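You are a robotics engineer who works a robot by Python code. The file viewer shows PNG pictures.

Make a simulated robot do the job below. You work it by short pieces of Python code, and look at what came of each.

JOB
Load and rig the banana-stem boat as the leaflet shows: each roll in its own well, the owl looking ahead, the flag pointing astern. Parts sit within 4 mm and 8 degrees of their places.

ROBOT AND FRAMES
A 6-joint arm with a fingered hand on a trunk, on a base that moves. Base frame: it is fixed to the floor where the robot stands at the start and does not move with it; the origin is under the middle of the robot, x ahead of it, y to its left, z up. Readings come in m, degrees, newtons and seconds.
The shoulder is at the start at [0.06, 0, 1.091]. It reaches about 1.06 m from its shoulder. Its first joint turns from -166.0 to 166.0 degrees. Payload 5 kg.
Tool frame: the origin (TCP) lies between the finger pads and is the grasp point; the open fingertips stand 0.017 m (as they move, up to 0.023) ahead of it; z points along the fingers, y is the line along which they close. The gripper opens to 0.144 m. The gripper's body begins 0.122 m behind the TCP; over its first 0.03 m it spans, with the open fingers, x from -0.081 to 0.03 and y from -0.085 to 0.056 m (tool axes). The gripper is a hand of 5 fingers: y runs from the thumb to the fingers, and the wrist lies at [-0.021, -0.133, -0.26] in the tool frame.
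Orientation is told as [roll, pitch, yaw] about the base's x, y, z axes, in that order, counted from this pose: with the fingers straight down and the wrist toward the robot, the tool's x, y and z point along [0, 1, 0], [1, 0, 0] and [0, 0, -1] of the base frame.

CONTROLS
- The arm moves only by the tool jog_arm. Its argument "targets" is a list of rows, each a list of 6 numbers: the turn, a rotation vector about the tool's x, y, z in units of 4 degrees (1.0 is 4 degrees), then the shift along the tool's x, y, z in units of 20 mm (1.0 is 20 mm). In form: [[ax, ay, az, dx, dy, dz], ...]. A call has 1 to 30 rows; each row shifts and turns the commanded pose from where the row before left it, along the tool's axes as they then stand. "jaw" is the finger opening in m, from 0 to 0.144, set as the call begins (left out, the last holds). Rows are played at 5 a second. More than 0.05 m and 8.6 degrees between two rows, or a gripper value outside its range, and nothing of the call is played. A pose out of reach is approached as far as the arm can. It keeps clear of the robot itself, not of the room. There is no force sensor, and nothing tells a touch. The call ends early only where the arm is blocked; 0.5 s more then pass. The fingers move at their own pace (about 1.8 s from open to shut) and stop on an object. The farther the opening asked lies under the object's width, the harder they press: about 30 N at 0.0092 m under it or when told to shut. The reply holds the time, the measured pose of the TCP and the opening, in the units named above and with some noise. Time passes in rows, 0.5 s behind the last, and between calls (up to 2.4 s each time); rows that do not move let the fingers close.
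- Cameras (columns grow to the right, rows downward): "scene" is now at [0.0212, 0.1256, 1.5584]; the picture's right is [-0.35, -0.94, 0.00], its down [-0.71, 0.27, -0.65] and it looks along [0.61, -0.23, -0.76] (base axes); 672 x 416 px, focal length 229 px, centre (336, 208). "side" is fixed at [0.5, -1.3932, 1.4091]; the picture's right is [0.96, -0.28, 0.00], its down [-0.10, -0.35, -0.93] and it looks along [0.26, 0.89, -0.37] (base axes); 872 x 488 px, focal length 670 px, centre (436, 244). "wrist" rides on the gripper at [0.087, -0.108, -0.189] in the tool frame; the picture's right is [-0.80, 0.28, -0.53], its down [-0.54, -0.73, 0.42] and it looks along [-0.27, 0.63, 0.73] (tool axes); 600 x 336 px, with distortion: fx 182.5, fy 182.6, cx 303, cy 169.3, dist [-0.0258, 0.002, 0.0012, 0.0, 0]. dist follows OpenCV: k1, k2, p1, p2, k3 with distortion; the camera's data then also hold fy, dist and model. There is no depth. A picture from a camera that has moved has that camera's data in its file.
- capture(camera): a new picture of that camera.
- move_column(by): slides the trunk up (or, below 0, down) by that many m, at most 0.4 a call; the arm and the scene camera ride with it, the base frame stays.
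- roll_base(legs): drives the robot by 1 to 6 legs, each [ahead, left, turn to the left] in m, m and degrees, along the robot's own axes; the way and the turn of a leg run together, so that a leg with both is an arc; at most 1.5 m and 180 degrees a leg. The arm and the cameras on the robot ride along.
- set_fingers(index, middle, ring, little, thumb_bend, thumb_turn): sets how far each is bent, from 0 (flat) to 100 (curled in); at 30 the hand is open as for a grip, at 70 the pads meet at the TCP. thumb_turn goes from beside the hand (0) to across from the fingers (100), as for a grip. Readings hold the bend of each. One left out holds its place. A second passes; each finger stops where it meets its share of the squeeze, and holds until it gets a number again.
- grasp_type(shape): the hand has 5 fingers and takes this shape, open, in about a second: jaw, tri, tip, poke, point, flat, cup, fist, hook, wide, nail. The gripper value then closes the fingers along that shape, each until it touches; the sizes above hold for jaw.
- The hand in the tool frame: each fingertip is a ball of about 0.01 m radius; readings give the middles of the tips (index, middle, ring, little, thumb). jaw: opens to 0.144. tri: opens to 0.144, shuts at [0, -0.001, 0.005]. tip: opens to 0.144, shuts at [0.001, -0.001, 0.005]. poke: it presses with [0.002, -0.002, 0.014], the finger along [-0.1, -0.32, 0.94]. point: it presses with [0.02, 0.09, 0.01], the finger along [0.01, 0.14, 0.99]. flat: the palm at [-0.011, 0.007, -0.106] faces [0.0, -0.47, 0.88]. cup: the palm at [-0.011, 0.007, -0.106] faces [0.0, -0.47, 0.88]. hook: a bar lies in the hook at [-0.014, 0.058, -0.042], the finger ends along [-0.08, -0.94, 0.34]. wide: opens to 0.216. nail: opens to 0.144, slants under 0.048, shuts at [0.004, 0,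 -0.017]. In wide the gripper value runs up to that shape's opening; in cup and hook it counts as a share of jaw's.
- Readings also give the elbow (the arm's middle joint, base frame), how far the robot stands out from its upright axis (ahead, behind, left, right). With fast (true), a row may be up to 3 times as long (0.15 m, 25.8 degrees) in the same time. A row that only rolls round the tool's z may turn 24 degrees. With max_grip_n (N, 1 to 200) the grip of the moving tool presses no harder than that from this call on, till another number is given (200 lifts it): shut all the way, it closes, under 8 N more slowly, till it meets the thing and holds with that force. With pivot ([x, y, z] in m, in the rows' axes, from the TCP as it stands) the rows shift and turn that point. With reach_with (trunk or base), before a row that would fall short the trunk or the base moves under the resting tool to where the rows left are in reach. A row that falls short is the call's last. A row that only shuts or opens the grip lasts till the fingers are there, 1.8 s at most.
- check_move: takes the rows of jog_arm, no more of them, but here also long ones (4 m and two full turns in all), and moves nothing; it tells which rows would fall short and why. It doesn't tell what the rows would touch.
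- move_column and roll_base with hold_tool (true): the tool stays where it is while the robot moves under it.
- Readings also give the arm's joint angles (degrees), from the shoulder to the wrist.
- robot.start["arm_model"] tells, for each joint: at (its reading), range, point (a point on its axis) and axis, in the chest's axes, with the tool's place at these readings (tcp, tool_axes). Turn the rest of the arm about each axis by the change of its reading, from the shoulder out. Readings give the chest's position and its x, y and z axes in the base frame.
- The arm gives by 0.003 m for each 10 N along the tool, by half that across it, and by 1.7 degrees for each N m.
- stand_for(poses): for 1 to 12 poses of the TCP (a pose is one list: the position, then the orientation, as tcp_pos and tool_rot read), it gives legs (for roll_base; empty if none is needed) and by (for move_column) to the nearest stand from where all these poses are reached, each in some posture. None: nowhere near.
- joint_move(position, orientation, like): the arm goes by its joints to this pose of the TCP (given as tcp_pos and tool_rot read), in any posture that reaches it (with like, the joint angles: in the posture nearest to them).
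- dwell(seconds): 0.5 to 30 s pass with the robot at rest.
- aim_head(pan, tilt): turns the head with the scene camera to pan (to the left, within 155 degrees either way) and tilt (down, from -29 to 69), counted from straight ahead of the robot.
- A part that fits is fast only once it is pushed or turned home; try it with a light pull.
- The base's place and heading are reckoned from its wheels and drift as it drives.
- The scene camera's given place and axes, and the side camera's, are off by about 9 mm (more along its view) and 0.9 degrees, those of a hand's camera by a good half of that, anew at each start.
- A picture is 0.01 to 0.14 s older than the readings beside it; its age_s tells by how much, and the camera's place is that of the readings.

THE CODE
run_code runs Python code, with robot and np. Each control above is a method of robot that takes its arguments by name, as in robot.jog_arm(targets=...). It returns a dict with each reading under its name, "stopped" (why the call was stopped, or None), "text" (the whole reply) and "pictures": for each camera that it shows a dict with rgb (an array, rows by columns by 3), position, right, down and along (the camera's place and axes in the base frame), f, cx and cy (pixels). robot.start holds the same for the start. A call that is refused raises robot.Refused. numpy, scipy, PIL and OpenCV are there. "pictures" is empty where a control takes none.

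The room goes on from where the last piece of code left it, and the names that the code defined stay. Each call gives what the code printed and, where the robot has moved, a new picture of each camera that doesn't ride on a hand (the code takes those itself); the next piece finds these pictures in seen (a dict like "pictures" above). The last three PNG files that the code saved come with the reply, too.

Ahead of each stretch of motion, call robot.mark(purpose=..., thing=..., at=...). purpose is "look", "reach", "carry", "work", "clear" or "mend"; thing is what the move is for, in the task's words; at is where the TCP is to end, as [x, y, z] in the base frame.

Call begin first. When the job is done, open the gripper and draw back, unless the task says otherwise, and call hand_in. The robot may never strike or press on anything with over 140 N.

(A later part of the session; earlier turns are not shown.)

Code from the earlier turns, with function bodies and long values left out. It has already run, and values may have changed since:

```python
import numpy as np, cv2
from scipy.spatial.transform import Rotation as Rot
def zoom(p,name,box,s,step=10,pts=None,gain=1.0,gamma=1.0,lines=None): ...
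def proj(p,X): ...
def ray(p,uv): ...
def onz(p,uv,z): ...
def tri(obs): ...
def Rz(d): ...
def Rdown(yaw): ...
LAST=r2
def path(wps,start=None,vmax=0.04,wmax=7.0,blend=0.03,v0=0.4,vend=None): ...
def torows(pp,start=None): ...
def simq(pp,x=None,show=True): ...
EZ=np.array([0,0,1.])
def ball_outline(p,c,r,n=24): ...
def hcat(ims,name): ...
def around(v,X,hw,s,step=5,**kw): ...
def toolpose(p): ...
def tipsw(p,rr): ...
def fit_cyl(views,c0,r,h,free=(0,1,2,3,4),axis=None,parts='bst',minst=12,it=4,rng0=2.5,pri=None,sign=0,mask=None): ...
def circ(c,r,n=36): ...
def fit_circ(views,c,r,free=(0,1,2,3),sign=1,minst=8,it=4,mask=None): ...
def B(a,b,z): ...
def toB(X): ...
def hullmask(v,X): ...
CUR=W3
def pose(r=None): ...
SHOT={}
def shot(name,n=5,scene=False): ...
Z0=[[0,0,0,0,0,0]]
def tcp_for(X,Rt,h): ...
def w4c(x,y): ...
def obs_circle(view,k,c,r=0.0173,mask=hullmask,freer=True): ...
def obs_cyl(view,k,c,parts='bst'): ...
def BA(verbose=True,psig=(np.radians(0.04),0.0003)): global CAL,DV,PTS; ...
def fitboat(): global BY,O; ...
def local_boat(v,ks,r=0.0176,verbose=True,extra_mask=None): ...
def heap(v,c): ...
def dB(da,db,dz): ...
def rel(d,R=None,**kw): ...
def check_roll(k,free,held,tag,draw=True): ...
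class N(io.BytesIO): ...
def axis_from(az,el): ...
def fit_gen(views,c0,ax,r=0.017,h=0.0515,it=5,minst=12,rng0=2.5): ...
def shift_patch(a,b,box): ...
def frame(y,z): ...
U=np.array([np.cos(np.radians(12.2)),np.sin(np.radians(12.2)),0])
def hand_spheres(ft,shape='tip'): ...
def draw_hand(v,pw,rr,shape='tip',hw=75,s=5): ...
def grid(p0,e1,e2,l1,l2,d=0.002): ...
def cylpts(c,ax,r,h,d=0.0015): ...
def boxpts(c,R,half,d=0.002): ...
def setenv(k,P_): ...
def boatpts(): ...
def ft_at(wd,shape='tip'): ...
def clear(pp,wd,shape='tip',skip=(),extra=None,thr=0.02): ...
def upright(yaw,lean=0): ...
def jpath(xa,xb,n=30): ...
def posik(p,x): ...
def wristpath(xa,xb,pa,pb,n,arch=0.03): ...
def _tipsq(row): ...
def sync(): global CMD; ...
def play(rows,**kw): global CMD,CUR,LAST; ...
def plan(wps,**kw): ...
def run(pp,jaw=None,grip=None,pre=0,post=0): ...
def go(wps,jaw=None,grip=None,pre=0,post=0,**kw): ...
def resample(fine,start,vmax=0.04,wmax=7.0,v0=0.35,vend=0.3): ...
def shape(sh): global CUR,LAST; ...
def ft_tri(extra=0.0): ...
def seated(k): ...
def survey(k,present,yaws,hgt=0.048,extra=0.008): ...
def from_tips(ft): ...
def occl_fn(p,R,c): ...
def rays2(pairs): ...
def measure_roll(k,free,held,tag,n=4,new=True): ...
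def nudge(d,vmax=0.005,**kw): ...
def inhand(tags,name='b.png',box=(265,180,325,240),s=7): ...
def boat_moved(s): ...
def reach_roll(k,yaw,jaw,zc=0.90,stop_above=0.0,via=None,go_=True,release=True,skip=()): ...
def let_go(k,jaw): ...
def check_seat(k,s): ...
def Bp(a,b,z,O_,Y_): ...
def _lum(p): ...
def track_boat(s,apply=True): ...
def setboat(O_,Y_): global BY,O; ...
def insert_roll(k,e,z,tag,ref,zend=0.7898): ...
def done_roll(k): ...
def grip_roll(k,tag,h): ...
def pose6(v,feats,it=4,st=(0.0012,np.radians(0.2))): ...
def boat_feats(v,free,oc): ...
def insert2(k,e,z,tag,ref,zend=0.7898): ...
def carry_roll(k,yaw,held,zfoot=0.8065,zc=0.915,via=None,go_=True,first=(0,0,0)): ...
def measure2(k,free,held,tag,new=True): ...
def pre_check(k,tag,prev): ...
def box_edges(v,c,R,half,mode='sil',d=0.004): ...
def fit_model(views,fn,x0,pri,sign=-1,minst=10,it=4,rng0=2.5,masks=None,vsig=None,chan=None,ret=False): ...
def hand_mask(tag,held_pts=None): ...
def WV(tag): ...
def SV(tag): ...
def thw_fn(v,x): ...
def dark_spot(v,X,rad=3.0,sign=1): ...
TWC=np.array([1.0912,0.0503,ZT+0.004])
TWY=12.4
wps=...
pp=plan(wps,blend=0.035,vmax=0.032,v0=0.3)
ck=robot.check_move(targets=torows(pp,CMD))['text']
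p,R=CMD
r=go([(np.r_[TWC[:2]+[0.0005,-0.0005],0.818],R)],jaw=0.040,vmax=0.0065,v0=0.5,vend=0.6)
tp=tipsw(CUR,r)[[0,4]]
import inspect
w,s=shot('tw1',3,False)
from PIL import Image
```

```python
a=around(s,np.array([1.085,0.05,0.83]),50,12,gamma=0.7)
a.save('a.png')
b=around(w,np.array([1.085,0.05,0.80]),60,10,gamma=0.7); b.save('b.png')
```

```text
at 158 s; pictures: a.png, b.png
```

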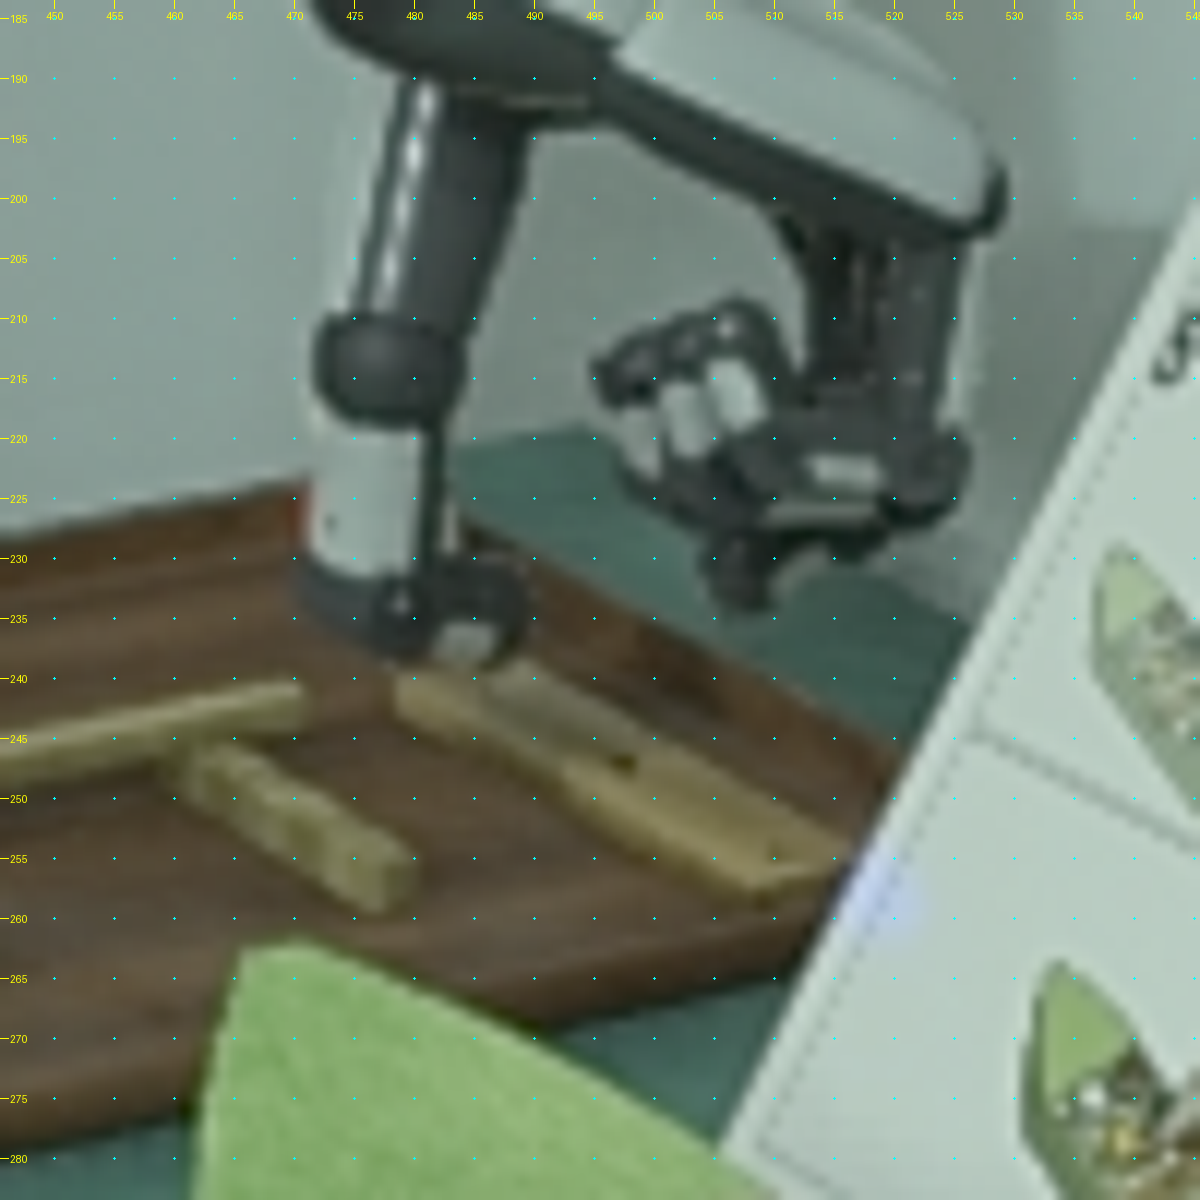

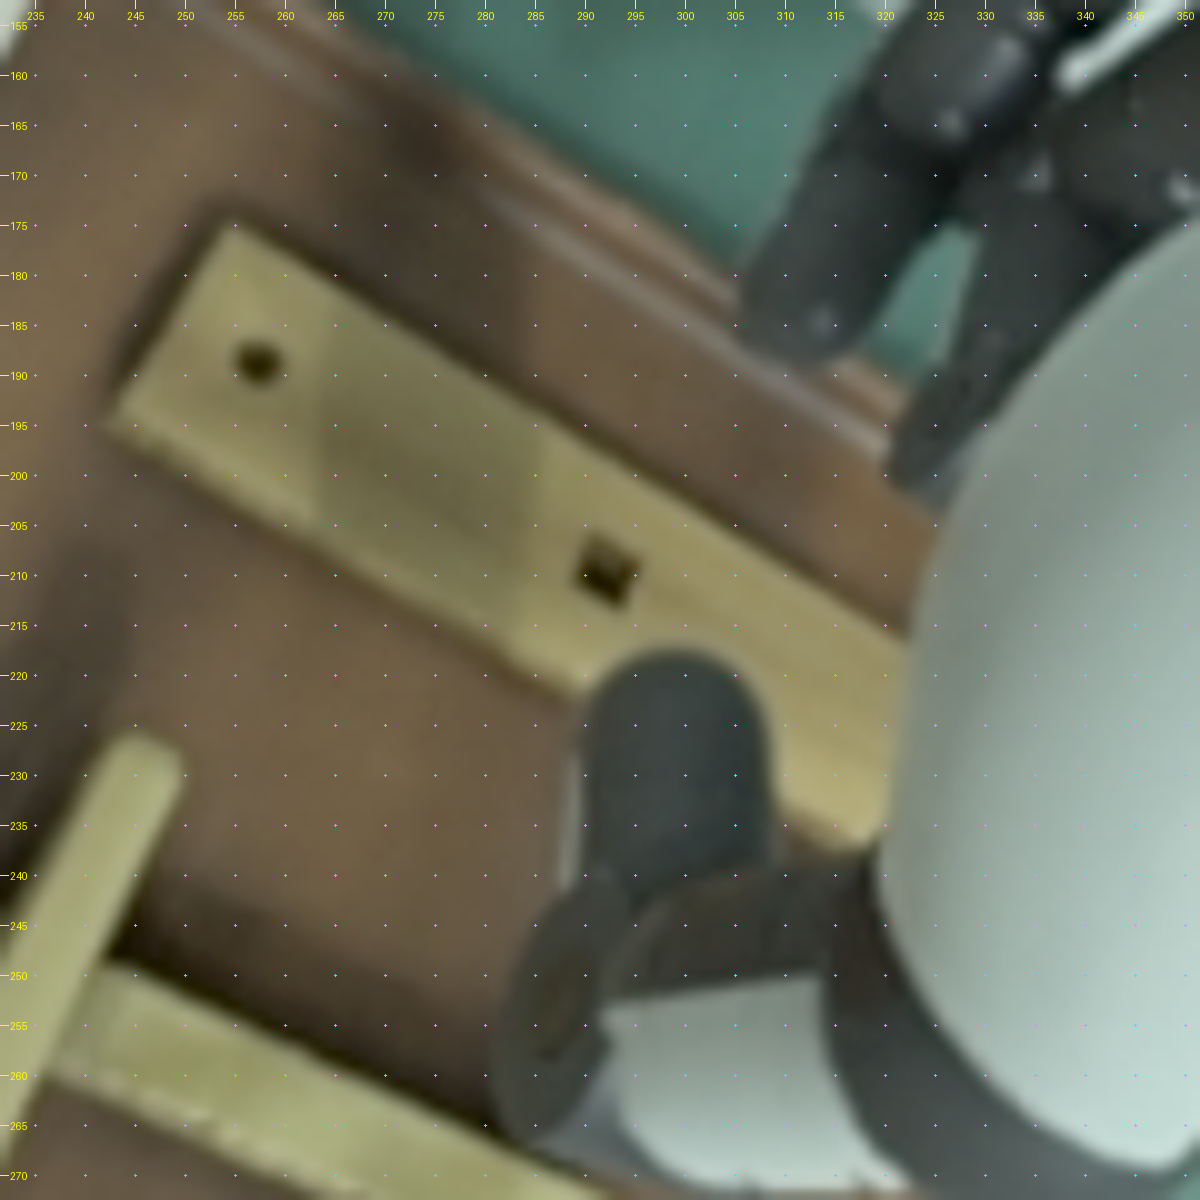

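```python
U=np.array([np.cos(np.radians(12.2)),np.sin(np.radians(12.2)),0]);Vv=np.array([-U[1],U[0],0])
uv=lambda X:np.array([X@U,X@Vv,X[2]]).round(4)
for pw,ps in [((298,257),(476,233)),((300,260),(476,233)),((299,226),(485.5,234.5)),((312,183),(507,231.5))]:
    r=tri([(w,pw),(s,ps)]);print(r, uv(r[0]) if isinstance(r,tuple) else uv(r))
for q in [(243,249),(290,271),(237,259)]:
    print(uv(onz(w,q,0.800)))
print('hole',onz(w,(292.3,209.8),0.7956),onz(w,(257.3,188.7),0.7956))
print(tipsw(SHOT['tw1']['w'],LAST))
```

```text
(array([1.0279, 0.0353, 0.8446]), [array([-0.6,  0.6]), array([ 0.3, -0.1])]) [ 1.0121 -0.1828  0.8446]
(array([1.0268, 0.0325, 0.8456]), [array([-0.5,  0.5]), array([ 0.2, -0.1])]) [ 1.0104 -0.1852  0.8456]
(array([1.0573, 0.0462, 0.8342]), [array([-1. ,  0.9]), array([ 0.5, -0.3])]) [ 1.0432 -0.1782  0.8342]
(array([1.1184, 0.0591, 0.8308]), [array([-0.4,  0.3]), array([ 0.2, -0.2])]) [ 1.1056 -0.1786  0.8308]
[ 1.0072 -0.1427  0.8   ]
[ 1.0082 -0.2023  0.8   ]
[ 0.9966 -0.1417  0.8   ]
hole [1.0911 0.0515 0.7956] [1.0794 0.1049 0.7956]
[[ 1.1207  0.059   0.8335]
 [ 1.0871  0.0354  0.8842]
 [ 1.0889  0.0138  0.8964]
 [ 1.0902 -0.0036  0.9047]
 [ 1.0581  0.0444  0.8345]]
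at 158 s; pictures: none, as the robot has not moved
```

```python
pT,RT=toolpose(SHOT['tw1']['w'])
def onplane(v,uvp,p0,n):
    r=ray(v,uvp); o=np.array(v['position']); 
    d=np.array(r).reshape(-1,3)[-1]
    t=(p0-o)@n/(d@n); return o+t*d
for q,xt in [((312,183),0.002),((326,162),0.006),((299,226),0.0014),((298,257),0.0)]:
    X=onplane(w,q,pT+RT[:,0]*xt,RT[:,0]);print(q,uv(X),(RT.T@(X-pT)).round(4))
for q,z in [((283,174),0.7878),((283,174),0.792),((283,174),0.797),((290,173),0.797),((295,173),0.797),((300,176.5),0.797)]:
    print(q,z,uv(onz(w,q,z)))
# rim in side view
for q,z in [((505,238),0.797),((500,241),0.7878),((503,244),0.7878)]:
    print('s',q,z,uv(onz(s,q,z)))
around(w,onz(w,(215,130),0.79),45,12,gamma=0.55).save('a.png')
around(s,onz(s,(490,262),0.79),40,14,gamma=0.55).save('b.png')
```

```text
(312, 183) [ 1.1067 -0.1791  0.8304] [ 0.002   0.0301 -0.0132]
(326, 162) [ 1.1243 -0.1749  0.8587] [ 0.006   0.0476 -0.0416]
(299, 226) [ 1.0458 -0.1802  0.8317] [ 0.0014 -0.0309 -0.0144]
(298, 257) [ 1.0122 -0.1819  0.847 ] [-0.     -0.0645 -0.0297]
(283, 174) 0.7878 [ 1.1239 -0.149   0.7878]
(283, 174) 0.792 [ 1.1209 -0.1481  0.792 ]
(283, 174) 0.797 [ 1.1173 -0.1469  0.797 ]
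(290, 173) 0.797 [ 1.1257 -0.1557  0.797 ]
(295, 173) 0.797 [ 1.131  -0.1628  0.797 ]
(300, 176.5) 0.797 [ 1.1308 -0.1722  0.797 ]
s (505, 238) 0.797 [ 1.126  -0.1411  0.797 ]
s (500, 241) 0.7878 [ 1.1164 -0.1329  0.7878]
s (503, 244) 0.7878 [ 1.1111 -0.1545  0.7878]
at 158 s; pictures: a.png, b.png
```

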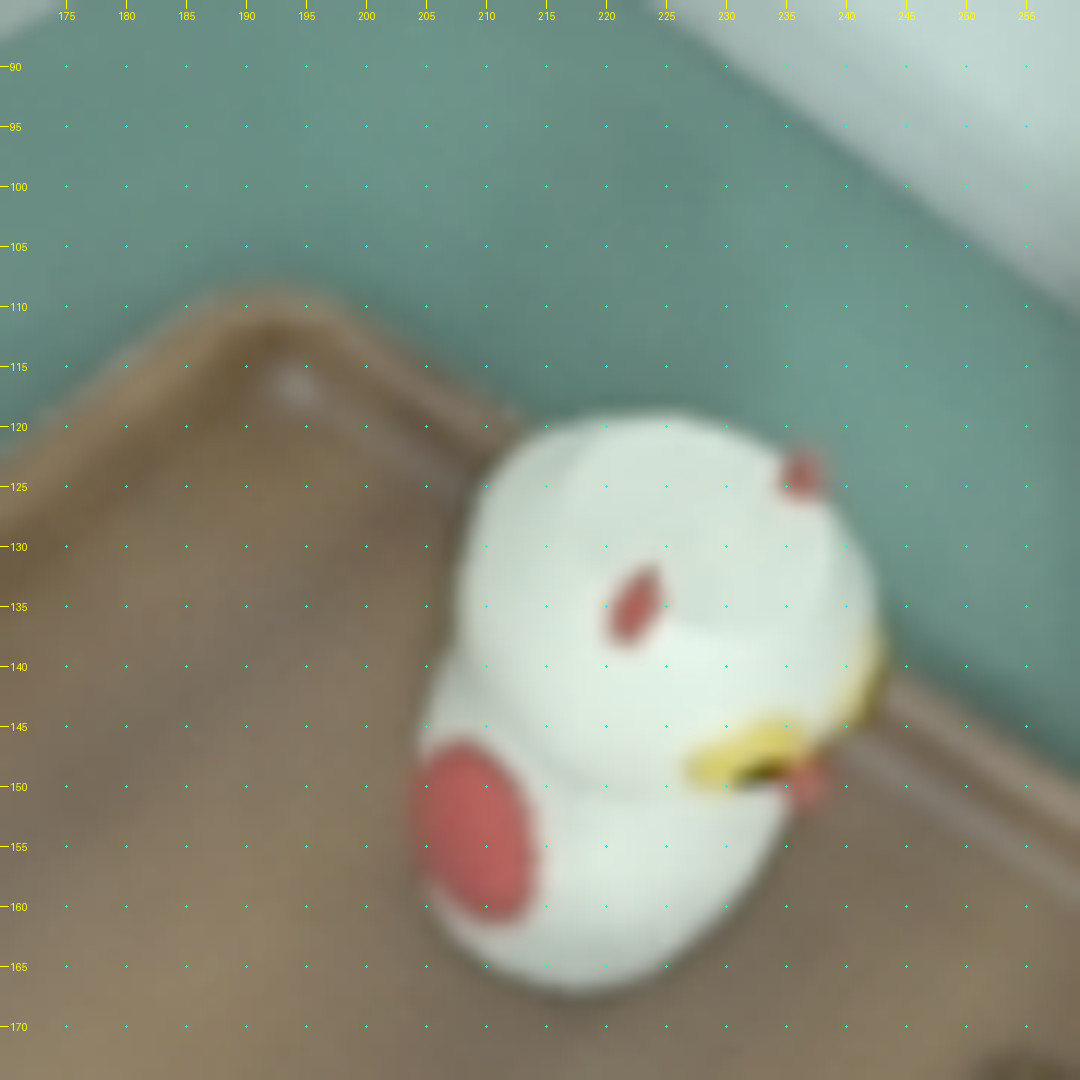

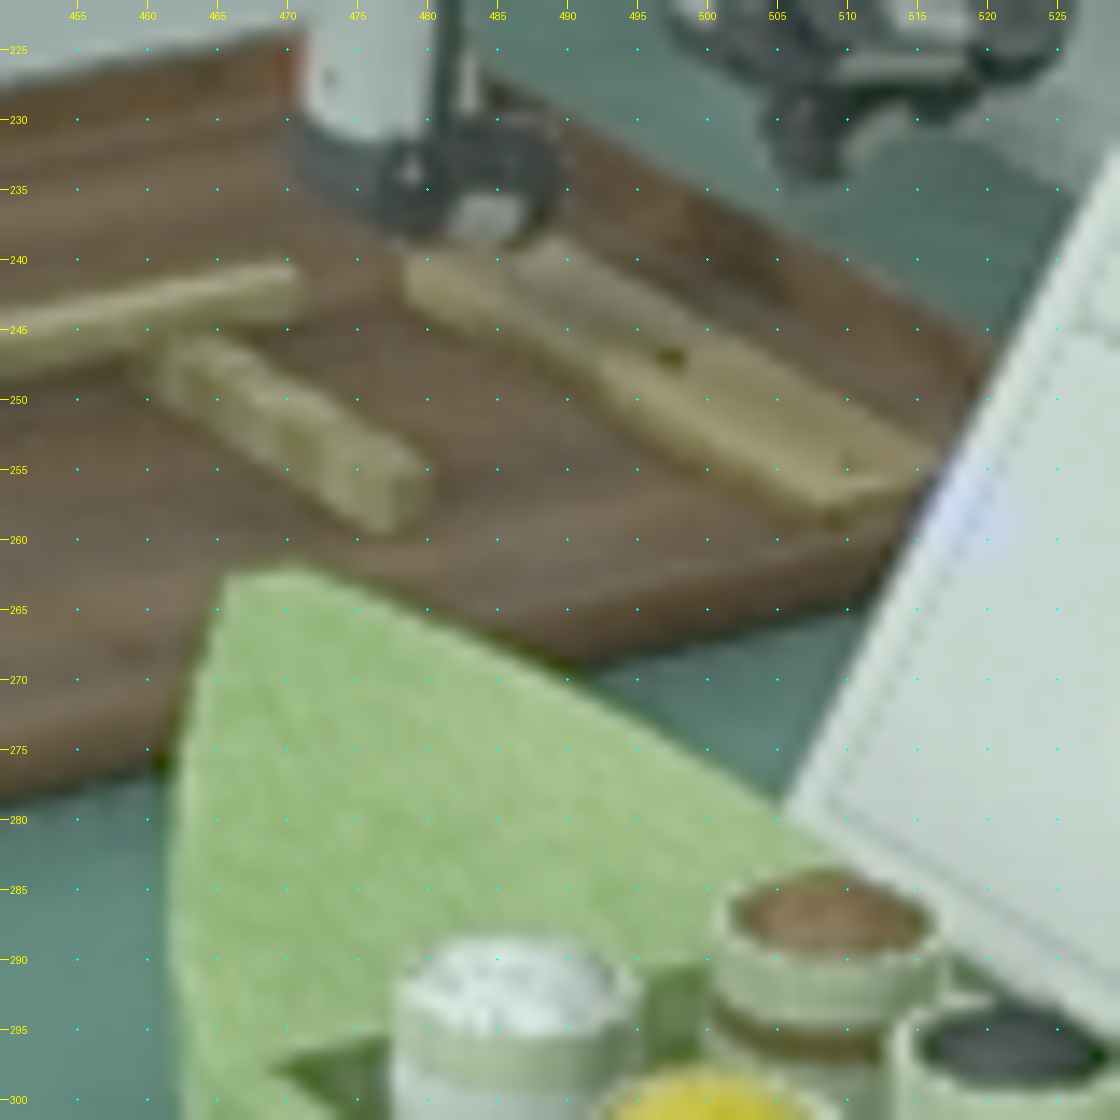

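```python
p,R=CMD
tgt=p+U*0.0018-Vv*0.0004; tgt[2]=0.7835
robot.mark(purpose='reach',thing='thwart',at=[float(x) for x in tgt])
r=go([(tgt+EZ*0.015,R),(tgt,R)],jaw=0.037,grip=5,vmax=0.008,vend=0.3)
print(r['fingertips'],r['bend'])
w,s=shot('tw2',5,False)
a=around(s,np.array([1.085,0.05,0.80]),40,12,gamma=0.7)
b=around(w,np.array([1.085,0.05,0.795]),60,8,gamma=0.7); hcat([a,b],'a.png')
```

```text
t 159.8 cmd [1.0935 0.0498 0.7835] pic-cmd [-0.9 -0.  -0.1] read-cmd [ 0.2  0.9 -0.6] drot [-0.01  0.11  0.26] w 0.0376 stopped None q [-14.   54.1  74.  -31.7  20.   31. ] chest z 1.0909
[[0.0026, 0.0293, -0.0156], [-0.0132, -0.0055, -0.0671], [-0.0348, -0.0094, -0.0774], [-0.0512, -0.0118, -0.0884], [0.0019, -0.0301, -0.0181]] [70.0, 93.0, 95.0, 96.0, 48.0, 100.0]
at 160 s; pictures: scene, side, a.png
```

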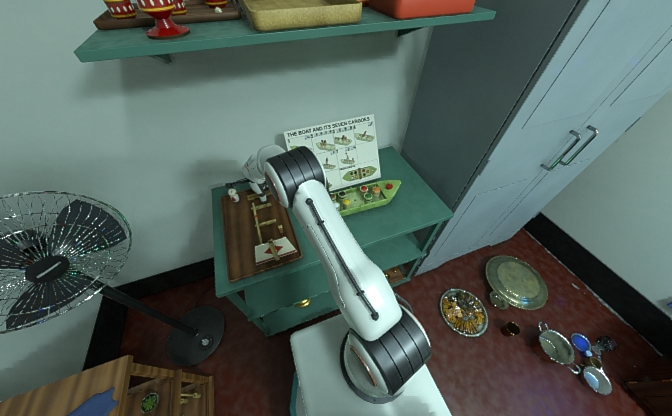

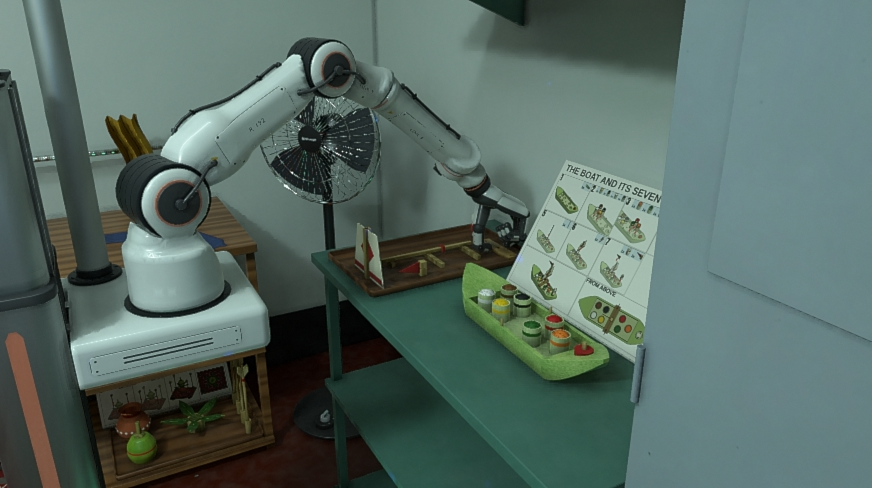

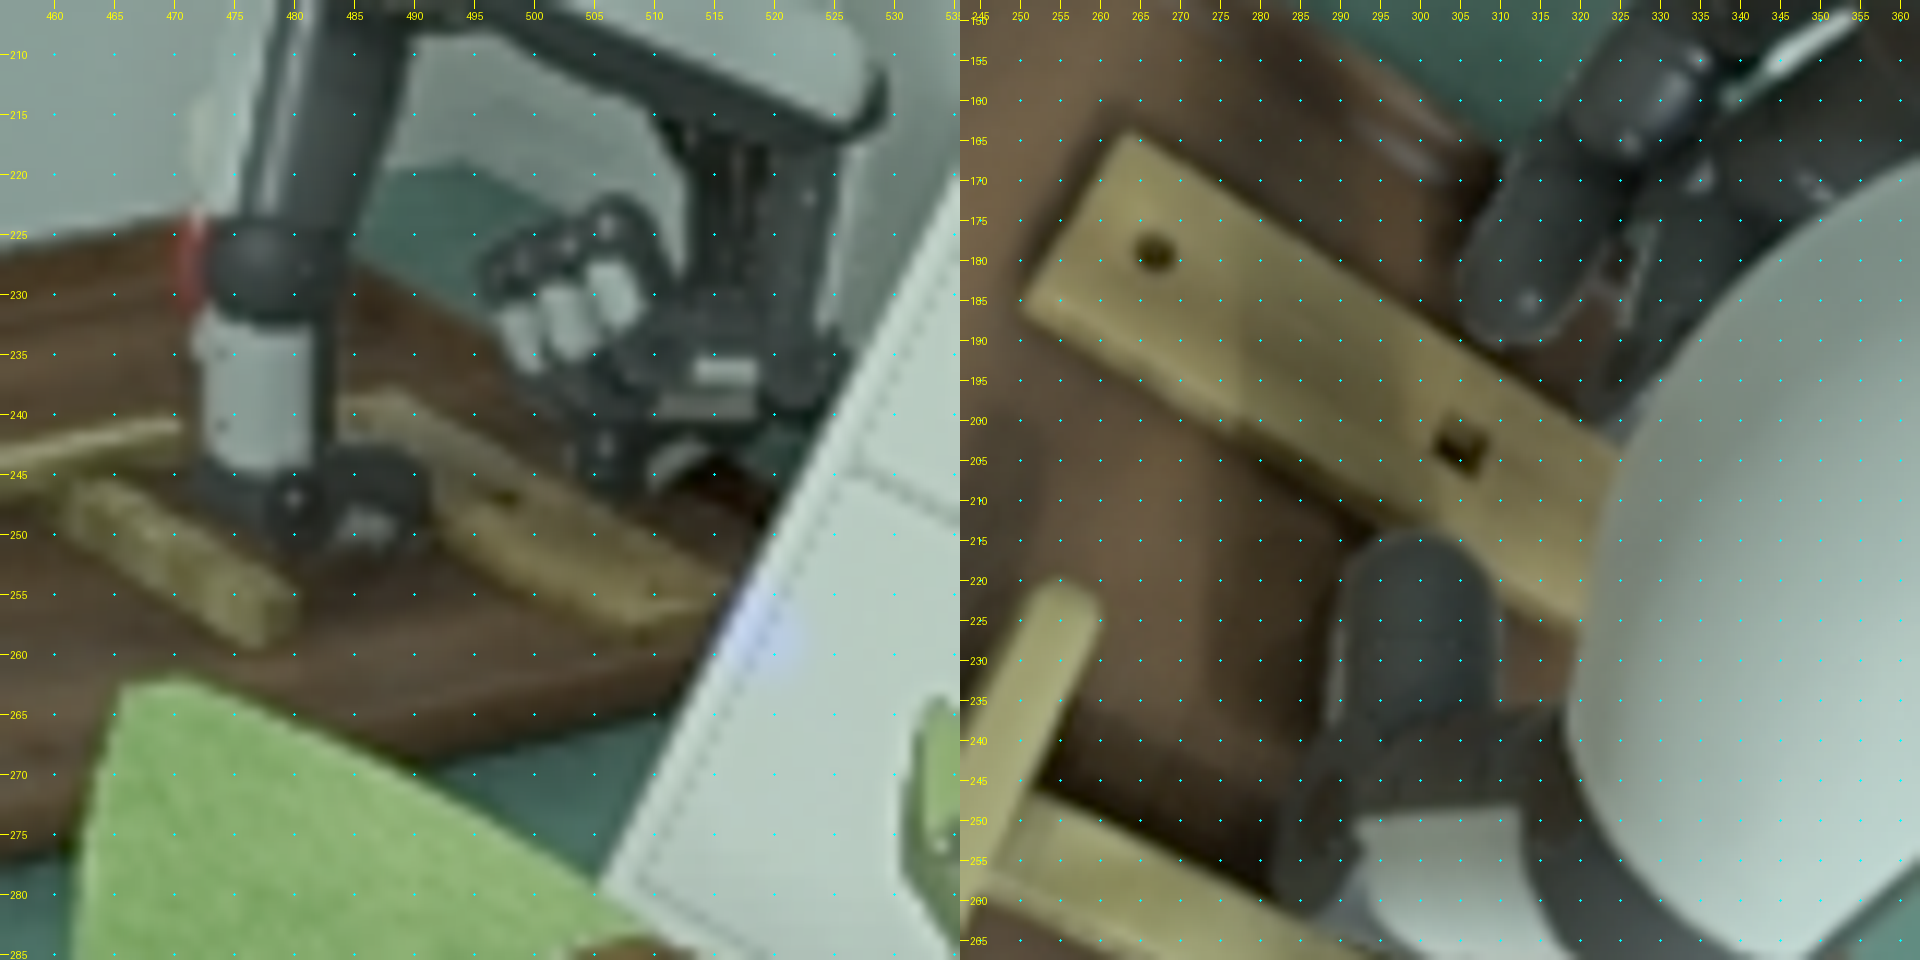

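```python
r=nudge([0,0,-0.0025],vmax=0.003)
print(r['fingertips'][0],r['fingertips'][4],r['bend'])
w,s=shot('tw3',3,False)
r=play(Z0*3,jaw=0.0,max_grip_n=5)
print(r['fingertips'][0],r['fingertips'][4],r['bend'])
w4,s4=shot('tw4',5,False)
a=around(w,np.array([1.085,0.05,0.795]),60,8,gamma=0.7)
b=around(w4,np.array([1.085,0.05,0.795]),60,8,gamma=0.7); hcat([a,b],'a.png')
a=around(s,np.array([1.085,0.05,0.80]),40,12,gamma=0.7)
b=around(s4,np.array([1.085,0.05,0.80]),40,12,gamma=0.7); hcat([a,b],'b.png')
```

```text
t 160.5 cmd [1.0935 0.0498 0.781 ] pic-cmd [0.  0.4 0.5] read-cmd [0.9 1.5 1.5] drot [ 0.02 -0.3   0.38] w 0.0375 stopped None q [-14.   54.1  74.2 -32.4  19.6  31.9] chest z 1.0909
[0.0026, 0.0293, -0.0156] [0.0019, -0.0301, -0.0181] [70.0, 93.0, 95.0, 96.0, 48.0, 100.0]
t 162.6 cmd [1.0935 0.0498 0.781 ] pic-cmd [0.1 0.2 1.5] read-cmd [0.4 0.4 1.5] drot [ 0.06 -0.32  0.28] w 0.0244 stopped None q [-14.   54.1  74.  -32.2  19.7  31.6] chest z 1.0909
[0.0042, 0.022, -0.0161] [0.0033, -0.0241, -0.0178] [72.0, 99.0, 100.0, 100.0, 48.0, 100.0]
at 163 s; pictures: scene, side, a.png, b.png
```

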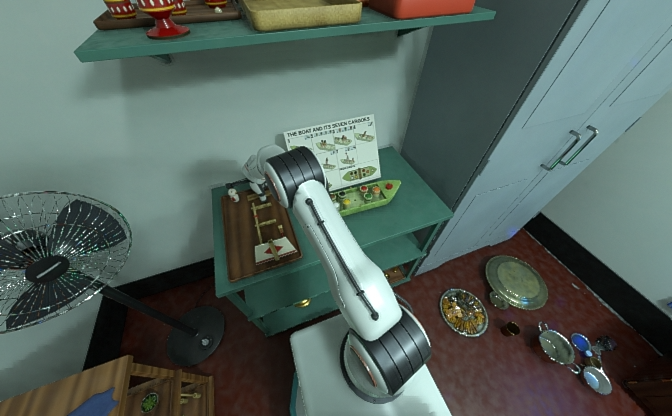

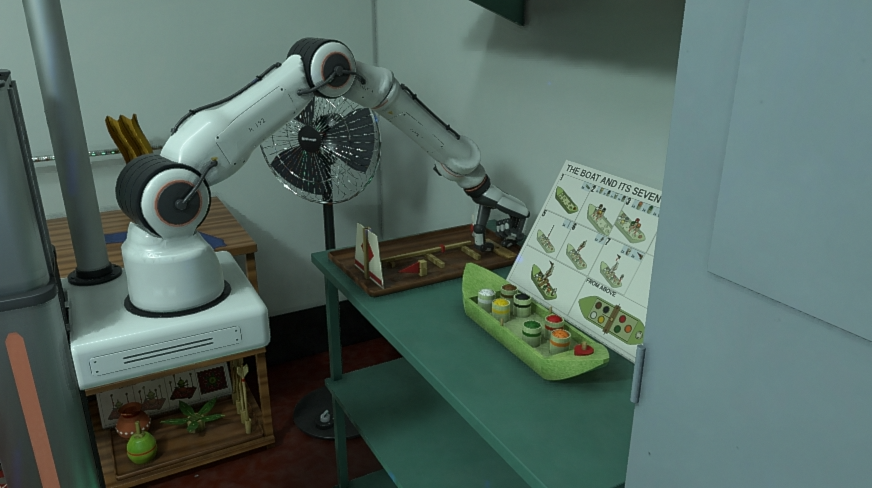

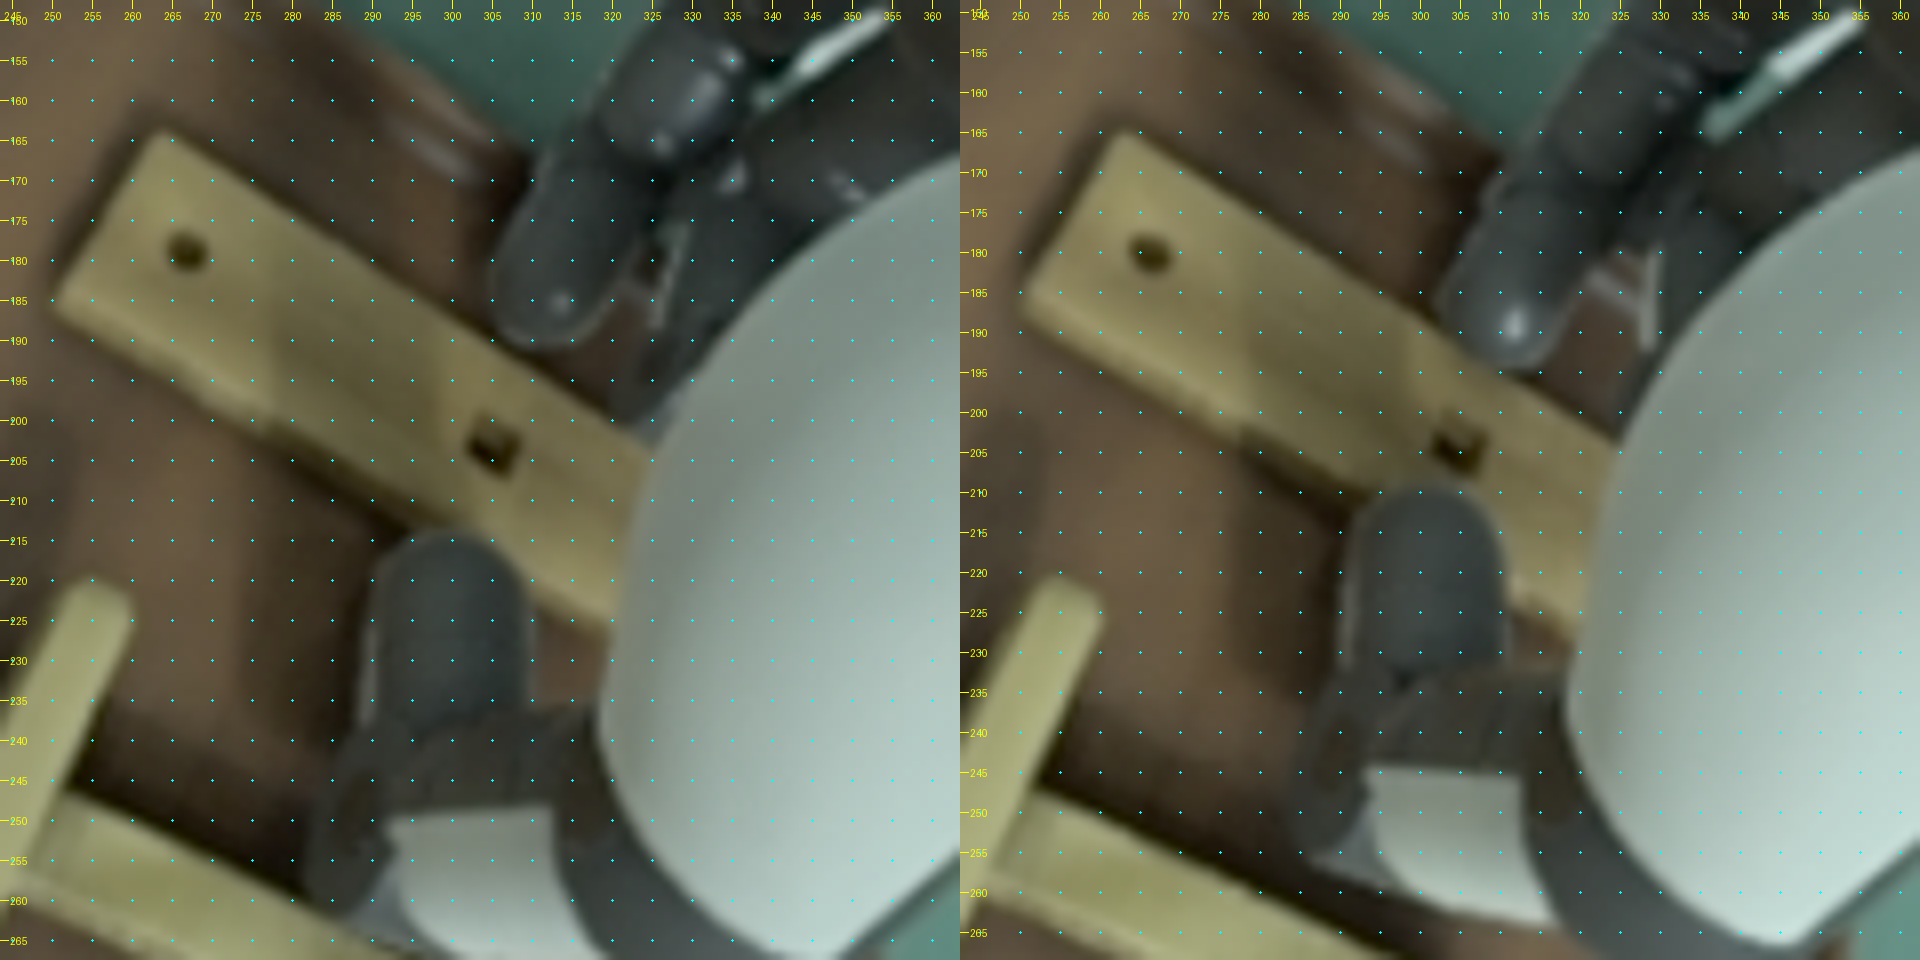

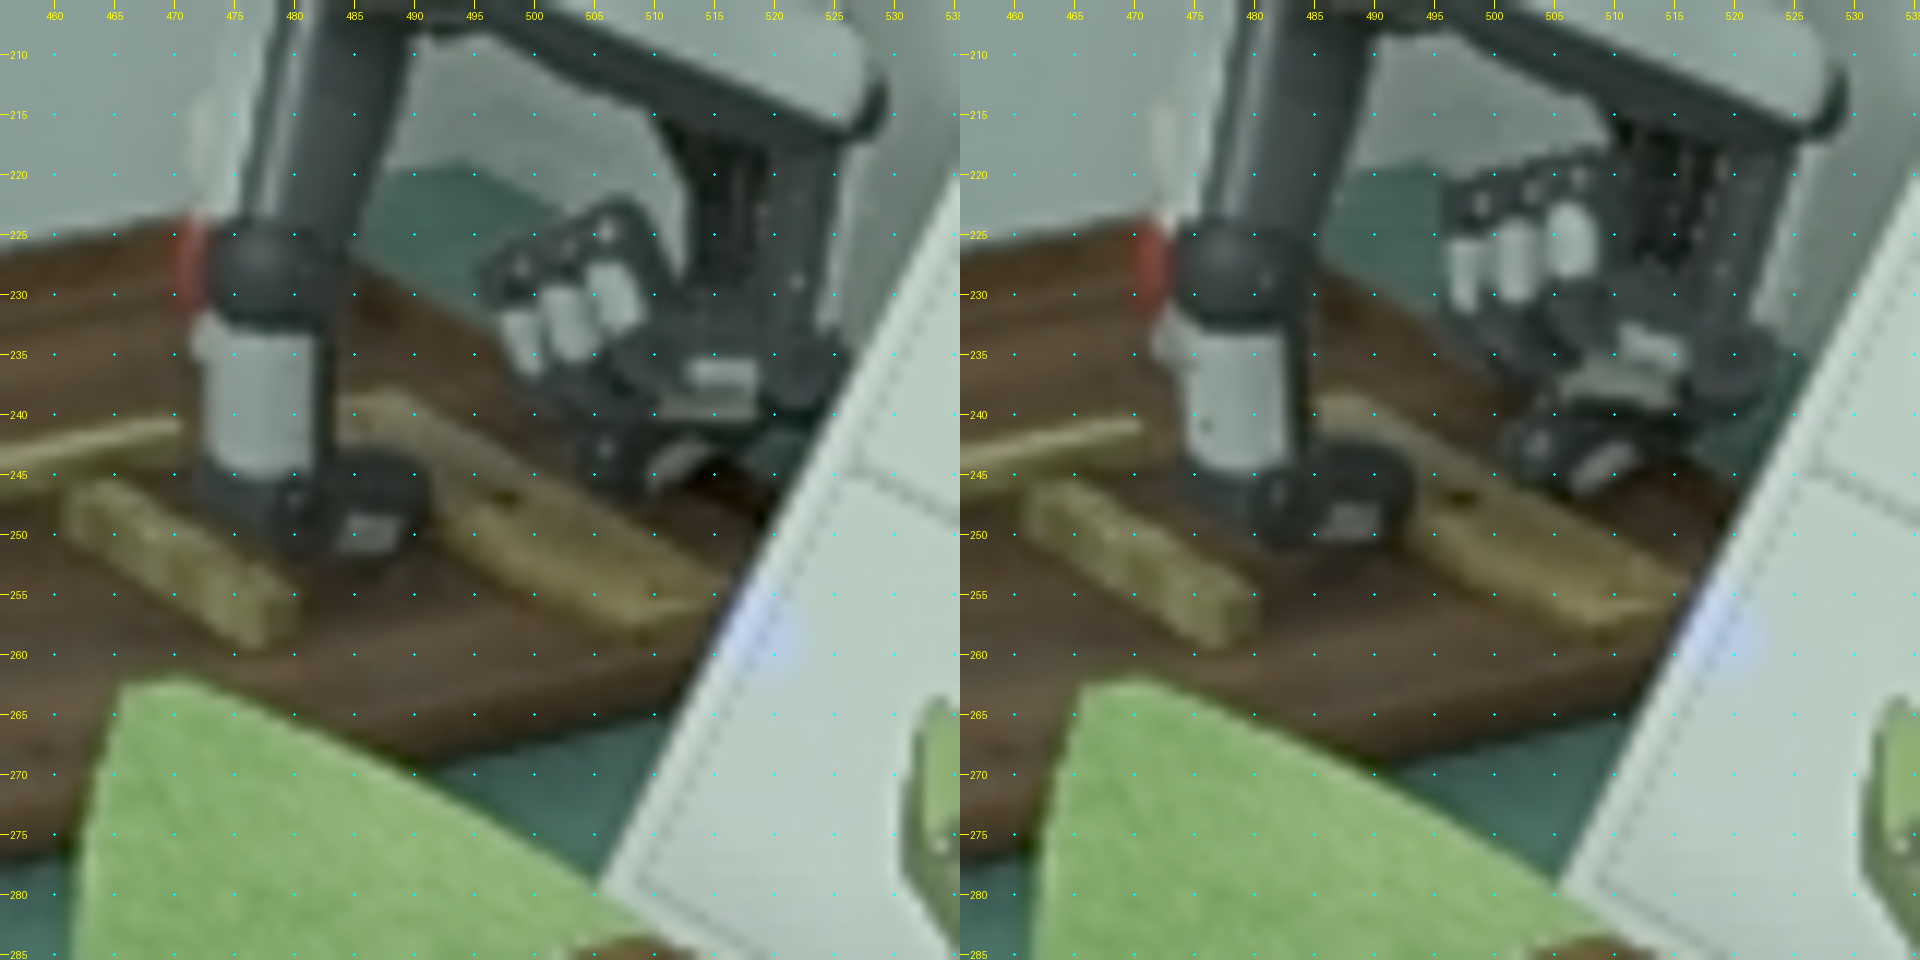

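```python
p,R=CMD
robot.mark(purpose='carry',thing='thwart',at=[float(x) for x in B(0,0,0.82)])
r=go([(p+EZ*0.034,R)],vmax=0.008,v0=0.6,vend=0.9)
print(r['fingertips'][0],r['fingertips'][4],r['bend'])
w5,s5=shot('tw5',5,False)
X=CMD[0]+EZ*0.012
a=around(w5,X,60,8,gamma=0.7)
b=around(s5,X,40,12,gamma=0.7); hcat([a,b],'a.png')
```

```text
t 164.1 cmd [1.0935 0.0498 0.815 ] pic-cmd [-1.4  0.7 -1.7] read-cmd [-1.2  0.2 -0.2] drot [0.03 0.01 0.16] w 0.0233 stopped None q [-14.1  51.1  74.6 -29.3  22.7  27.2] chest z 1.0908
[0.004, 0.021, -0.0156] [0.0042, -0.0229, -0.018] [72.0, 100.0, 100.0, 100.0, 48.0, 100.0]
at 164 s; pictures: scene, side, a.png
```

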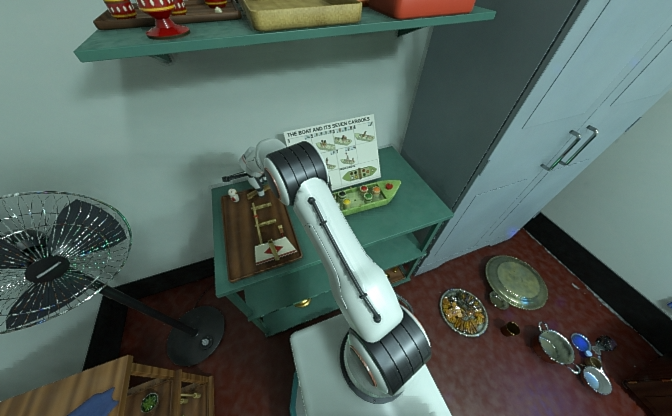

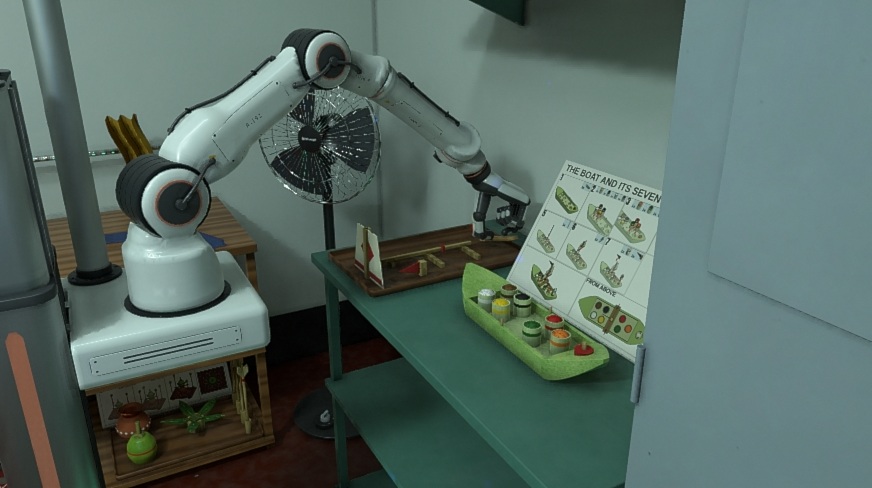

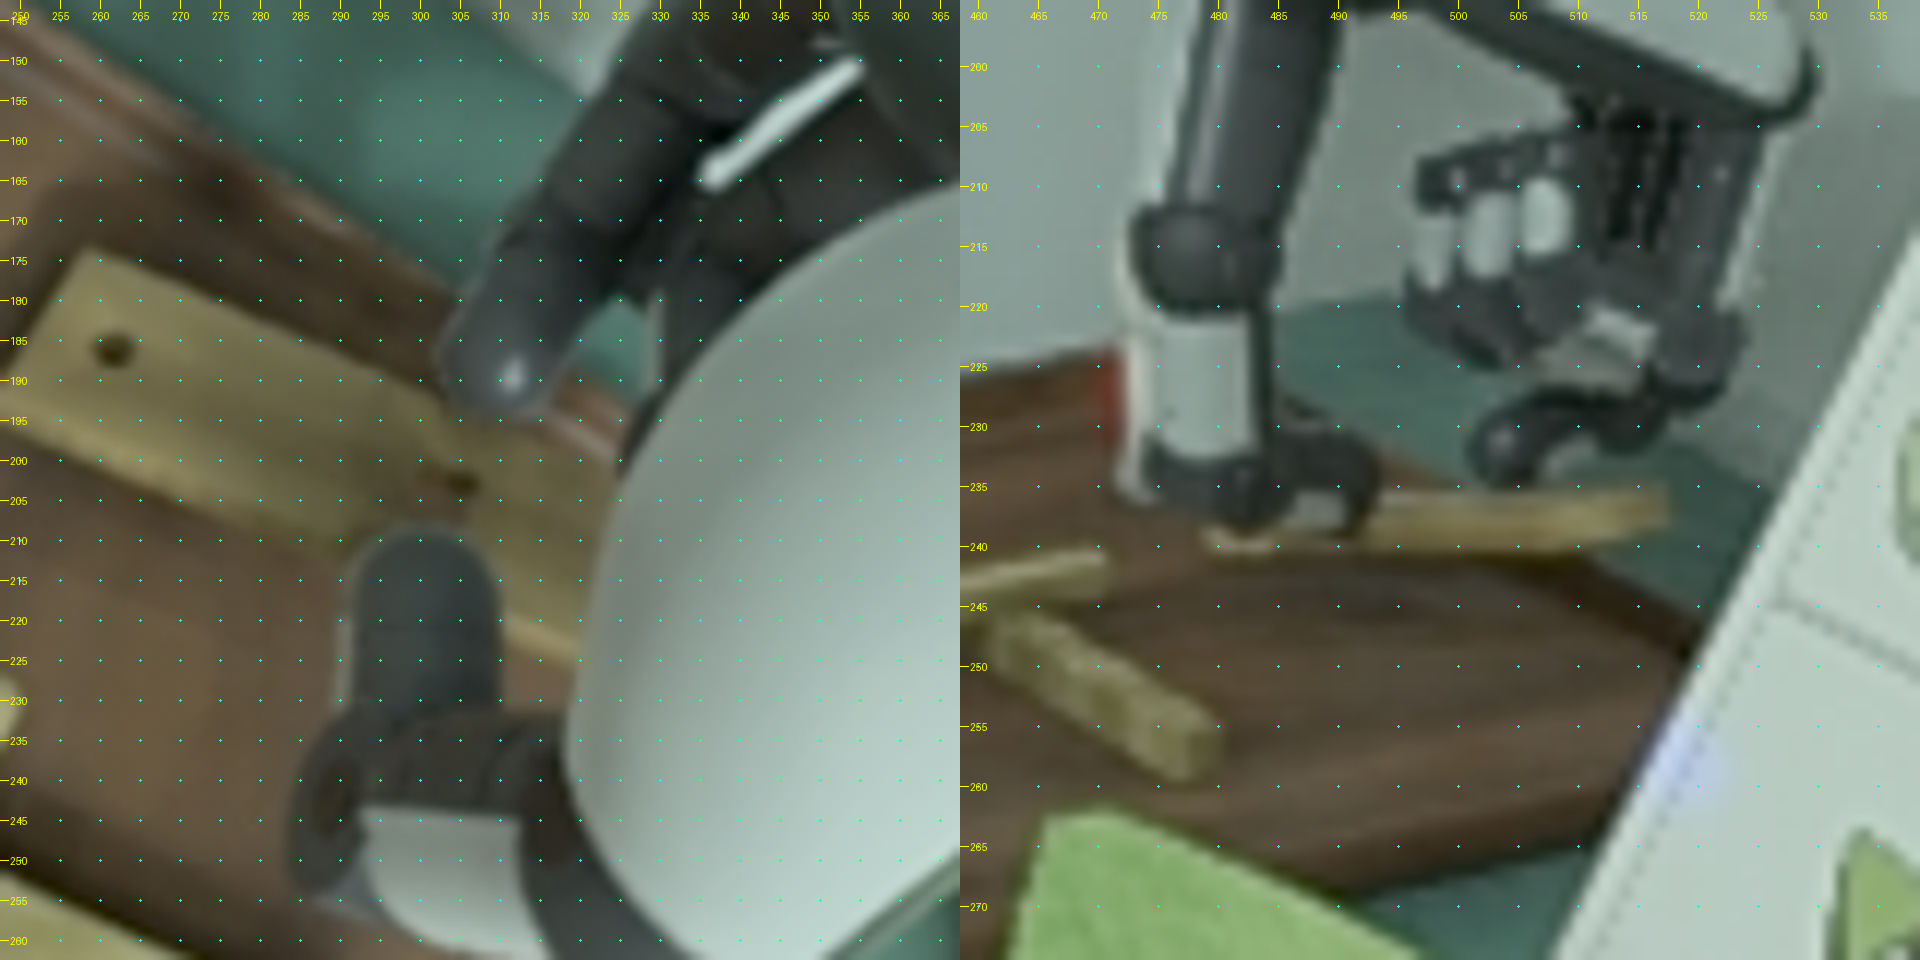

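```python
a=around(w5,X,75,7,gamma=0.7,step=10)
b=around(s5,X,30,16,gamma=0.7); hcat([a,b],'a.png')
```

```text
at 164 s; pictures: none, as the robot has not moved
```

```python
TH=np.array([0.067,0.015,0.004])
def box_lines(v,c,R,half):
    L=[]
    for i in range(3):
        j,k=(i+1)%3,(i+2)%3
        for sj in(-1,1):
            for sk in(-1,1):
                m=c+R[:,j]*sj*half[j]+R[:,k]*sk*half[k]
                L.append(proj(v,np.array([m-R[:,i]*half[i],m,m+R[:,i]*half[i]])))
    return L
def thw_lines(v,c,R):
    L=box_lines(v,c,R,TH)
    for sx in(-1,1):
        t=np.linspace(0,2*np.pi,13);L.append(proj(v,c+R[:,0]*sx*0.055-R[:,2]*0.004+0.003*(np.cos(t)[:,None]*R[:,0]+np.sin(t)[:,None]*R[:,1])))
    L.append(proj(v,np.array([c-R[:,2]*0.004+0.0045*(a*R[:,0]+b*R[:,1]) for a,b in[(1,1),(1,-1),(-1,-1),(-1,1),(1,1)]])))
    return L
def thw_fit(tag,x0,pri=(0.004,0.002,0.004,0.1,0.2,0.05),use=(0,1),vs=0.001,name='a.png'):
    w,s=WV(tag),SV(tag);pT,RT=toolpose(SHOT[tag]['w'])
    P=lambda x:(pT+RT@x[:3],RT@Rot.from_rotvec(x[3:]).as_matrix())
    fn=lambda v,x:box_edges(v,*P(x),TH,'sil',0.003)
    hm=hand_mask(tag)
    vv=[(w,s)[i] for i in use]
    x,sh=fit_model(vv,fn,x0,pri,sign=-1,minst=8,masks=[hm]*len(vv),vsig=[(0,vs)[i] for i in use],it=5,chan=(-0.7,-0.3,0.5))
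    c,R=P(x);print('  tool mm',(x[:3]*1000).round(1),'deg',np.degrees(x[3:]).round(1),'world',c.round(4))
    s_sh=sh[-1] if 1 in use else 0
    hcat([around(w,c,70,7,gamma=0.7,step=10,lines=thw_lines(w,c,R)),around(s,c,35,14,gamma=0.7,lines=thw_lines(s,c+s_sh,R))],name)
    return x,c,R
x4,c4,R4=thw_fit('tw4',[0.001,-0.001,-0.009,0,0,0],pri=(0.004,0.002,0.001,0.02,0.02,0.05),name='b.png')
x5,c5,R5=thw_fit('tw5',[0.002,-0.001,-0.009,0,-0.40,0])
```

```text
fit [ 0.0005 -0.0011 -0.0078  0.0443 -0.0057  0.0048] sd [0.0002 0.0005 0.0007 0.0144 0.0096 0.01  ] n [40, 48] res 0.1 view shifts [[0.0, -0.0, 0.0], [0.1, -0.1, -0.2]]
  tool mm [ 0.5 -1.1 -7.8] deg [ 2.5 -0.3  0.3] world [1.0924 0.0502 0.7903]
  fit [ 0.001  -0.0009 -0.005   0.0206 -0.3296  0.0331] sd [0.0002 0.0006 0.0008 0.01   0.0035 0.007 ] n [43, 87] res 0.08 view shifts [[-0.0, -0.0, 0.0], [-0.3, 0.2, 0.3]]
  tool mm [ 1.  -0.9 -5. ] deg [  1.2 -18.9   1.9] world [1.0911 0.0513 0.8183]
at 164 s; pictures: b.png, a.png
```

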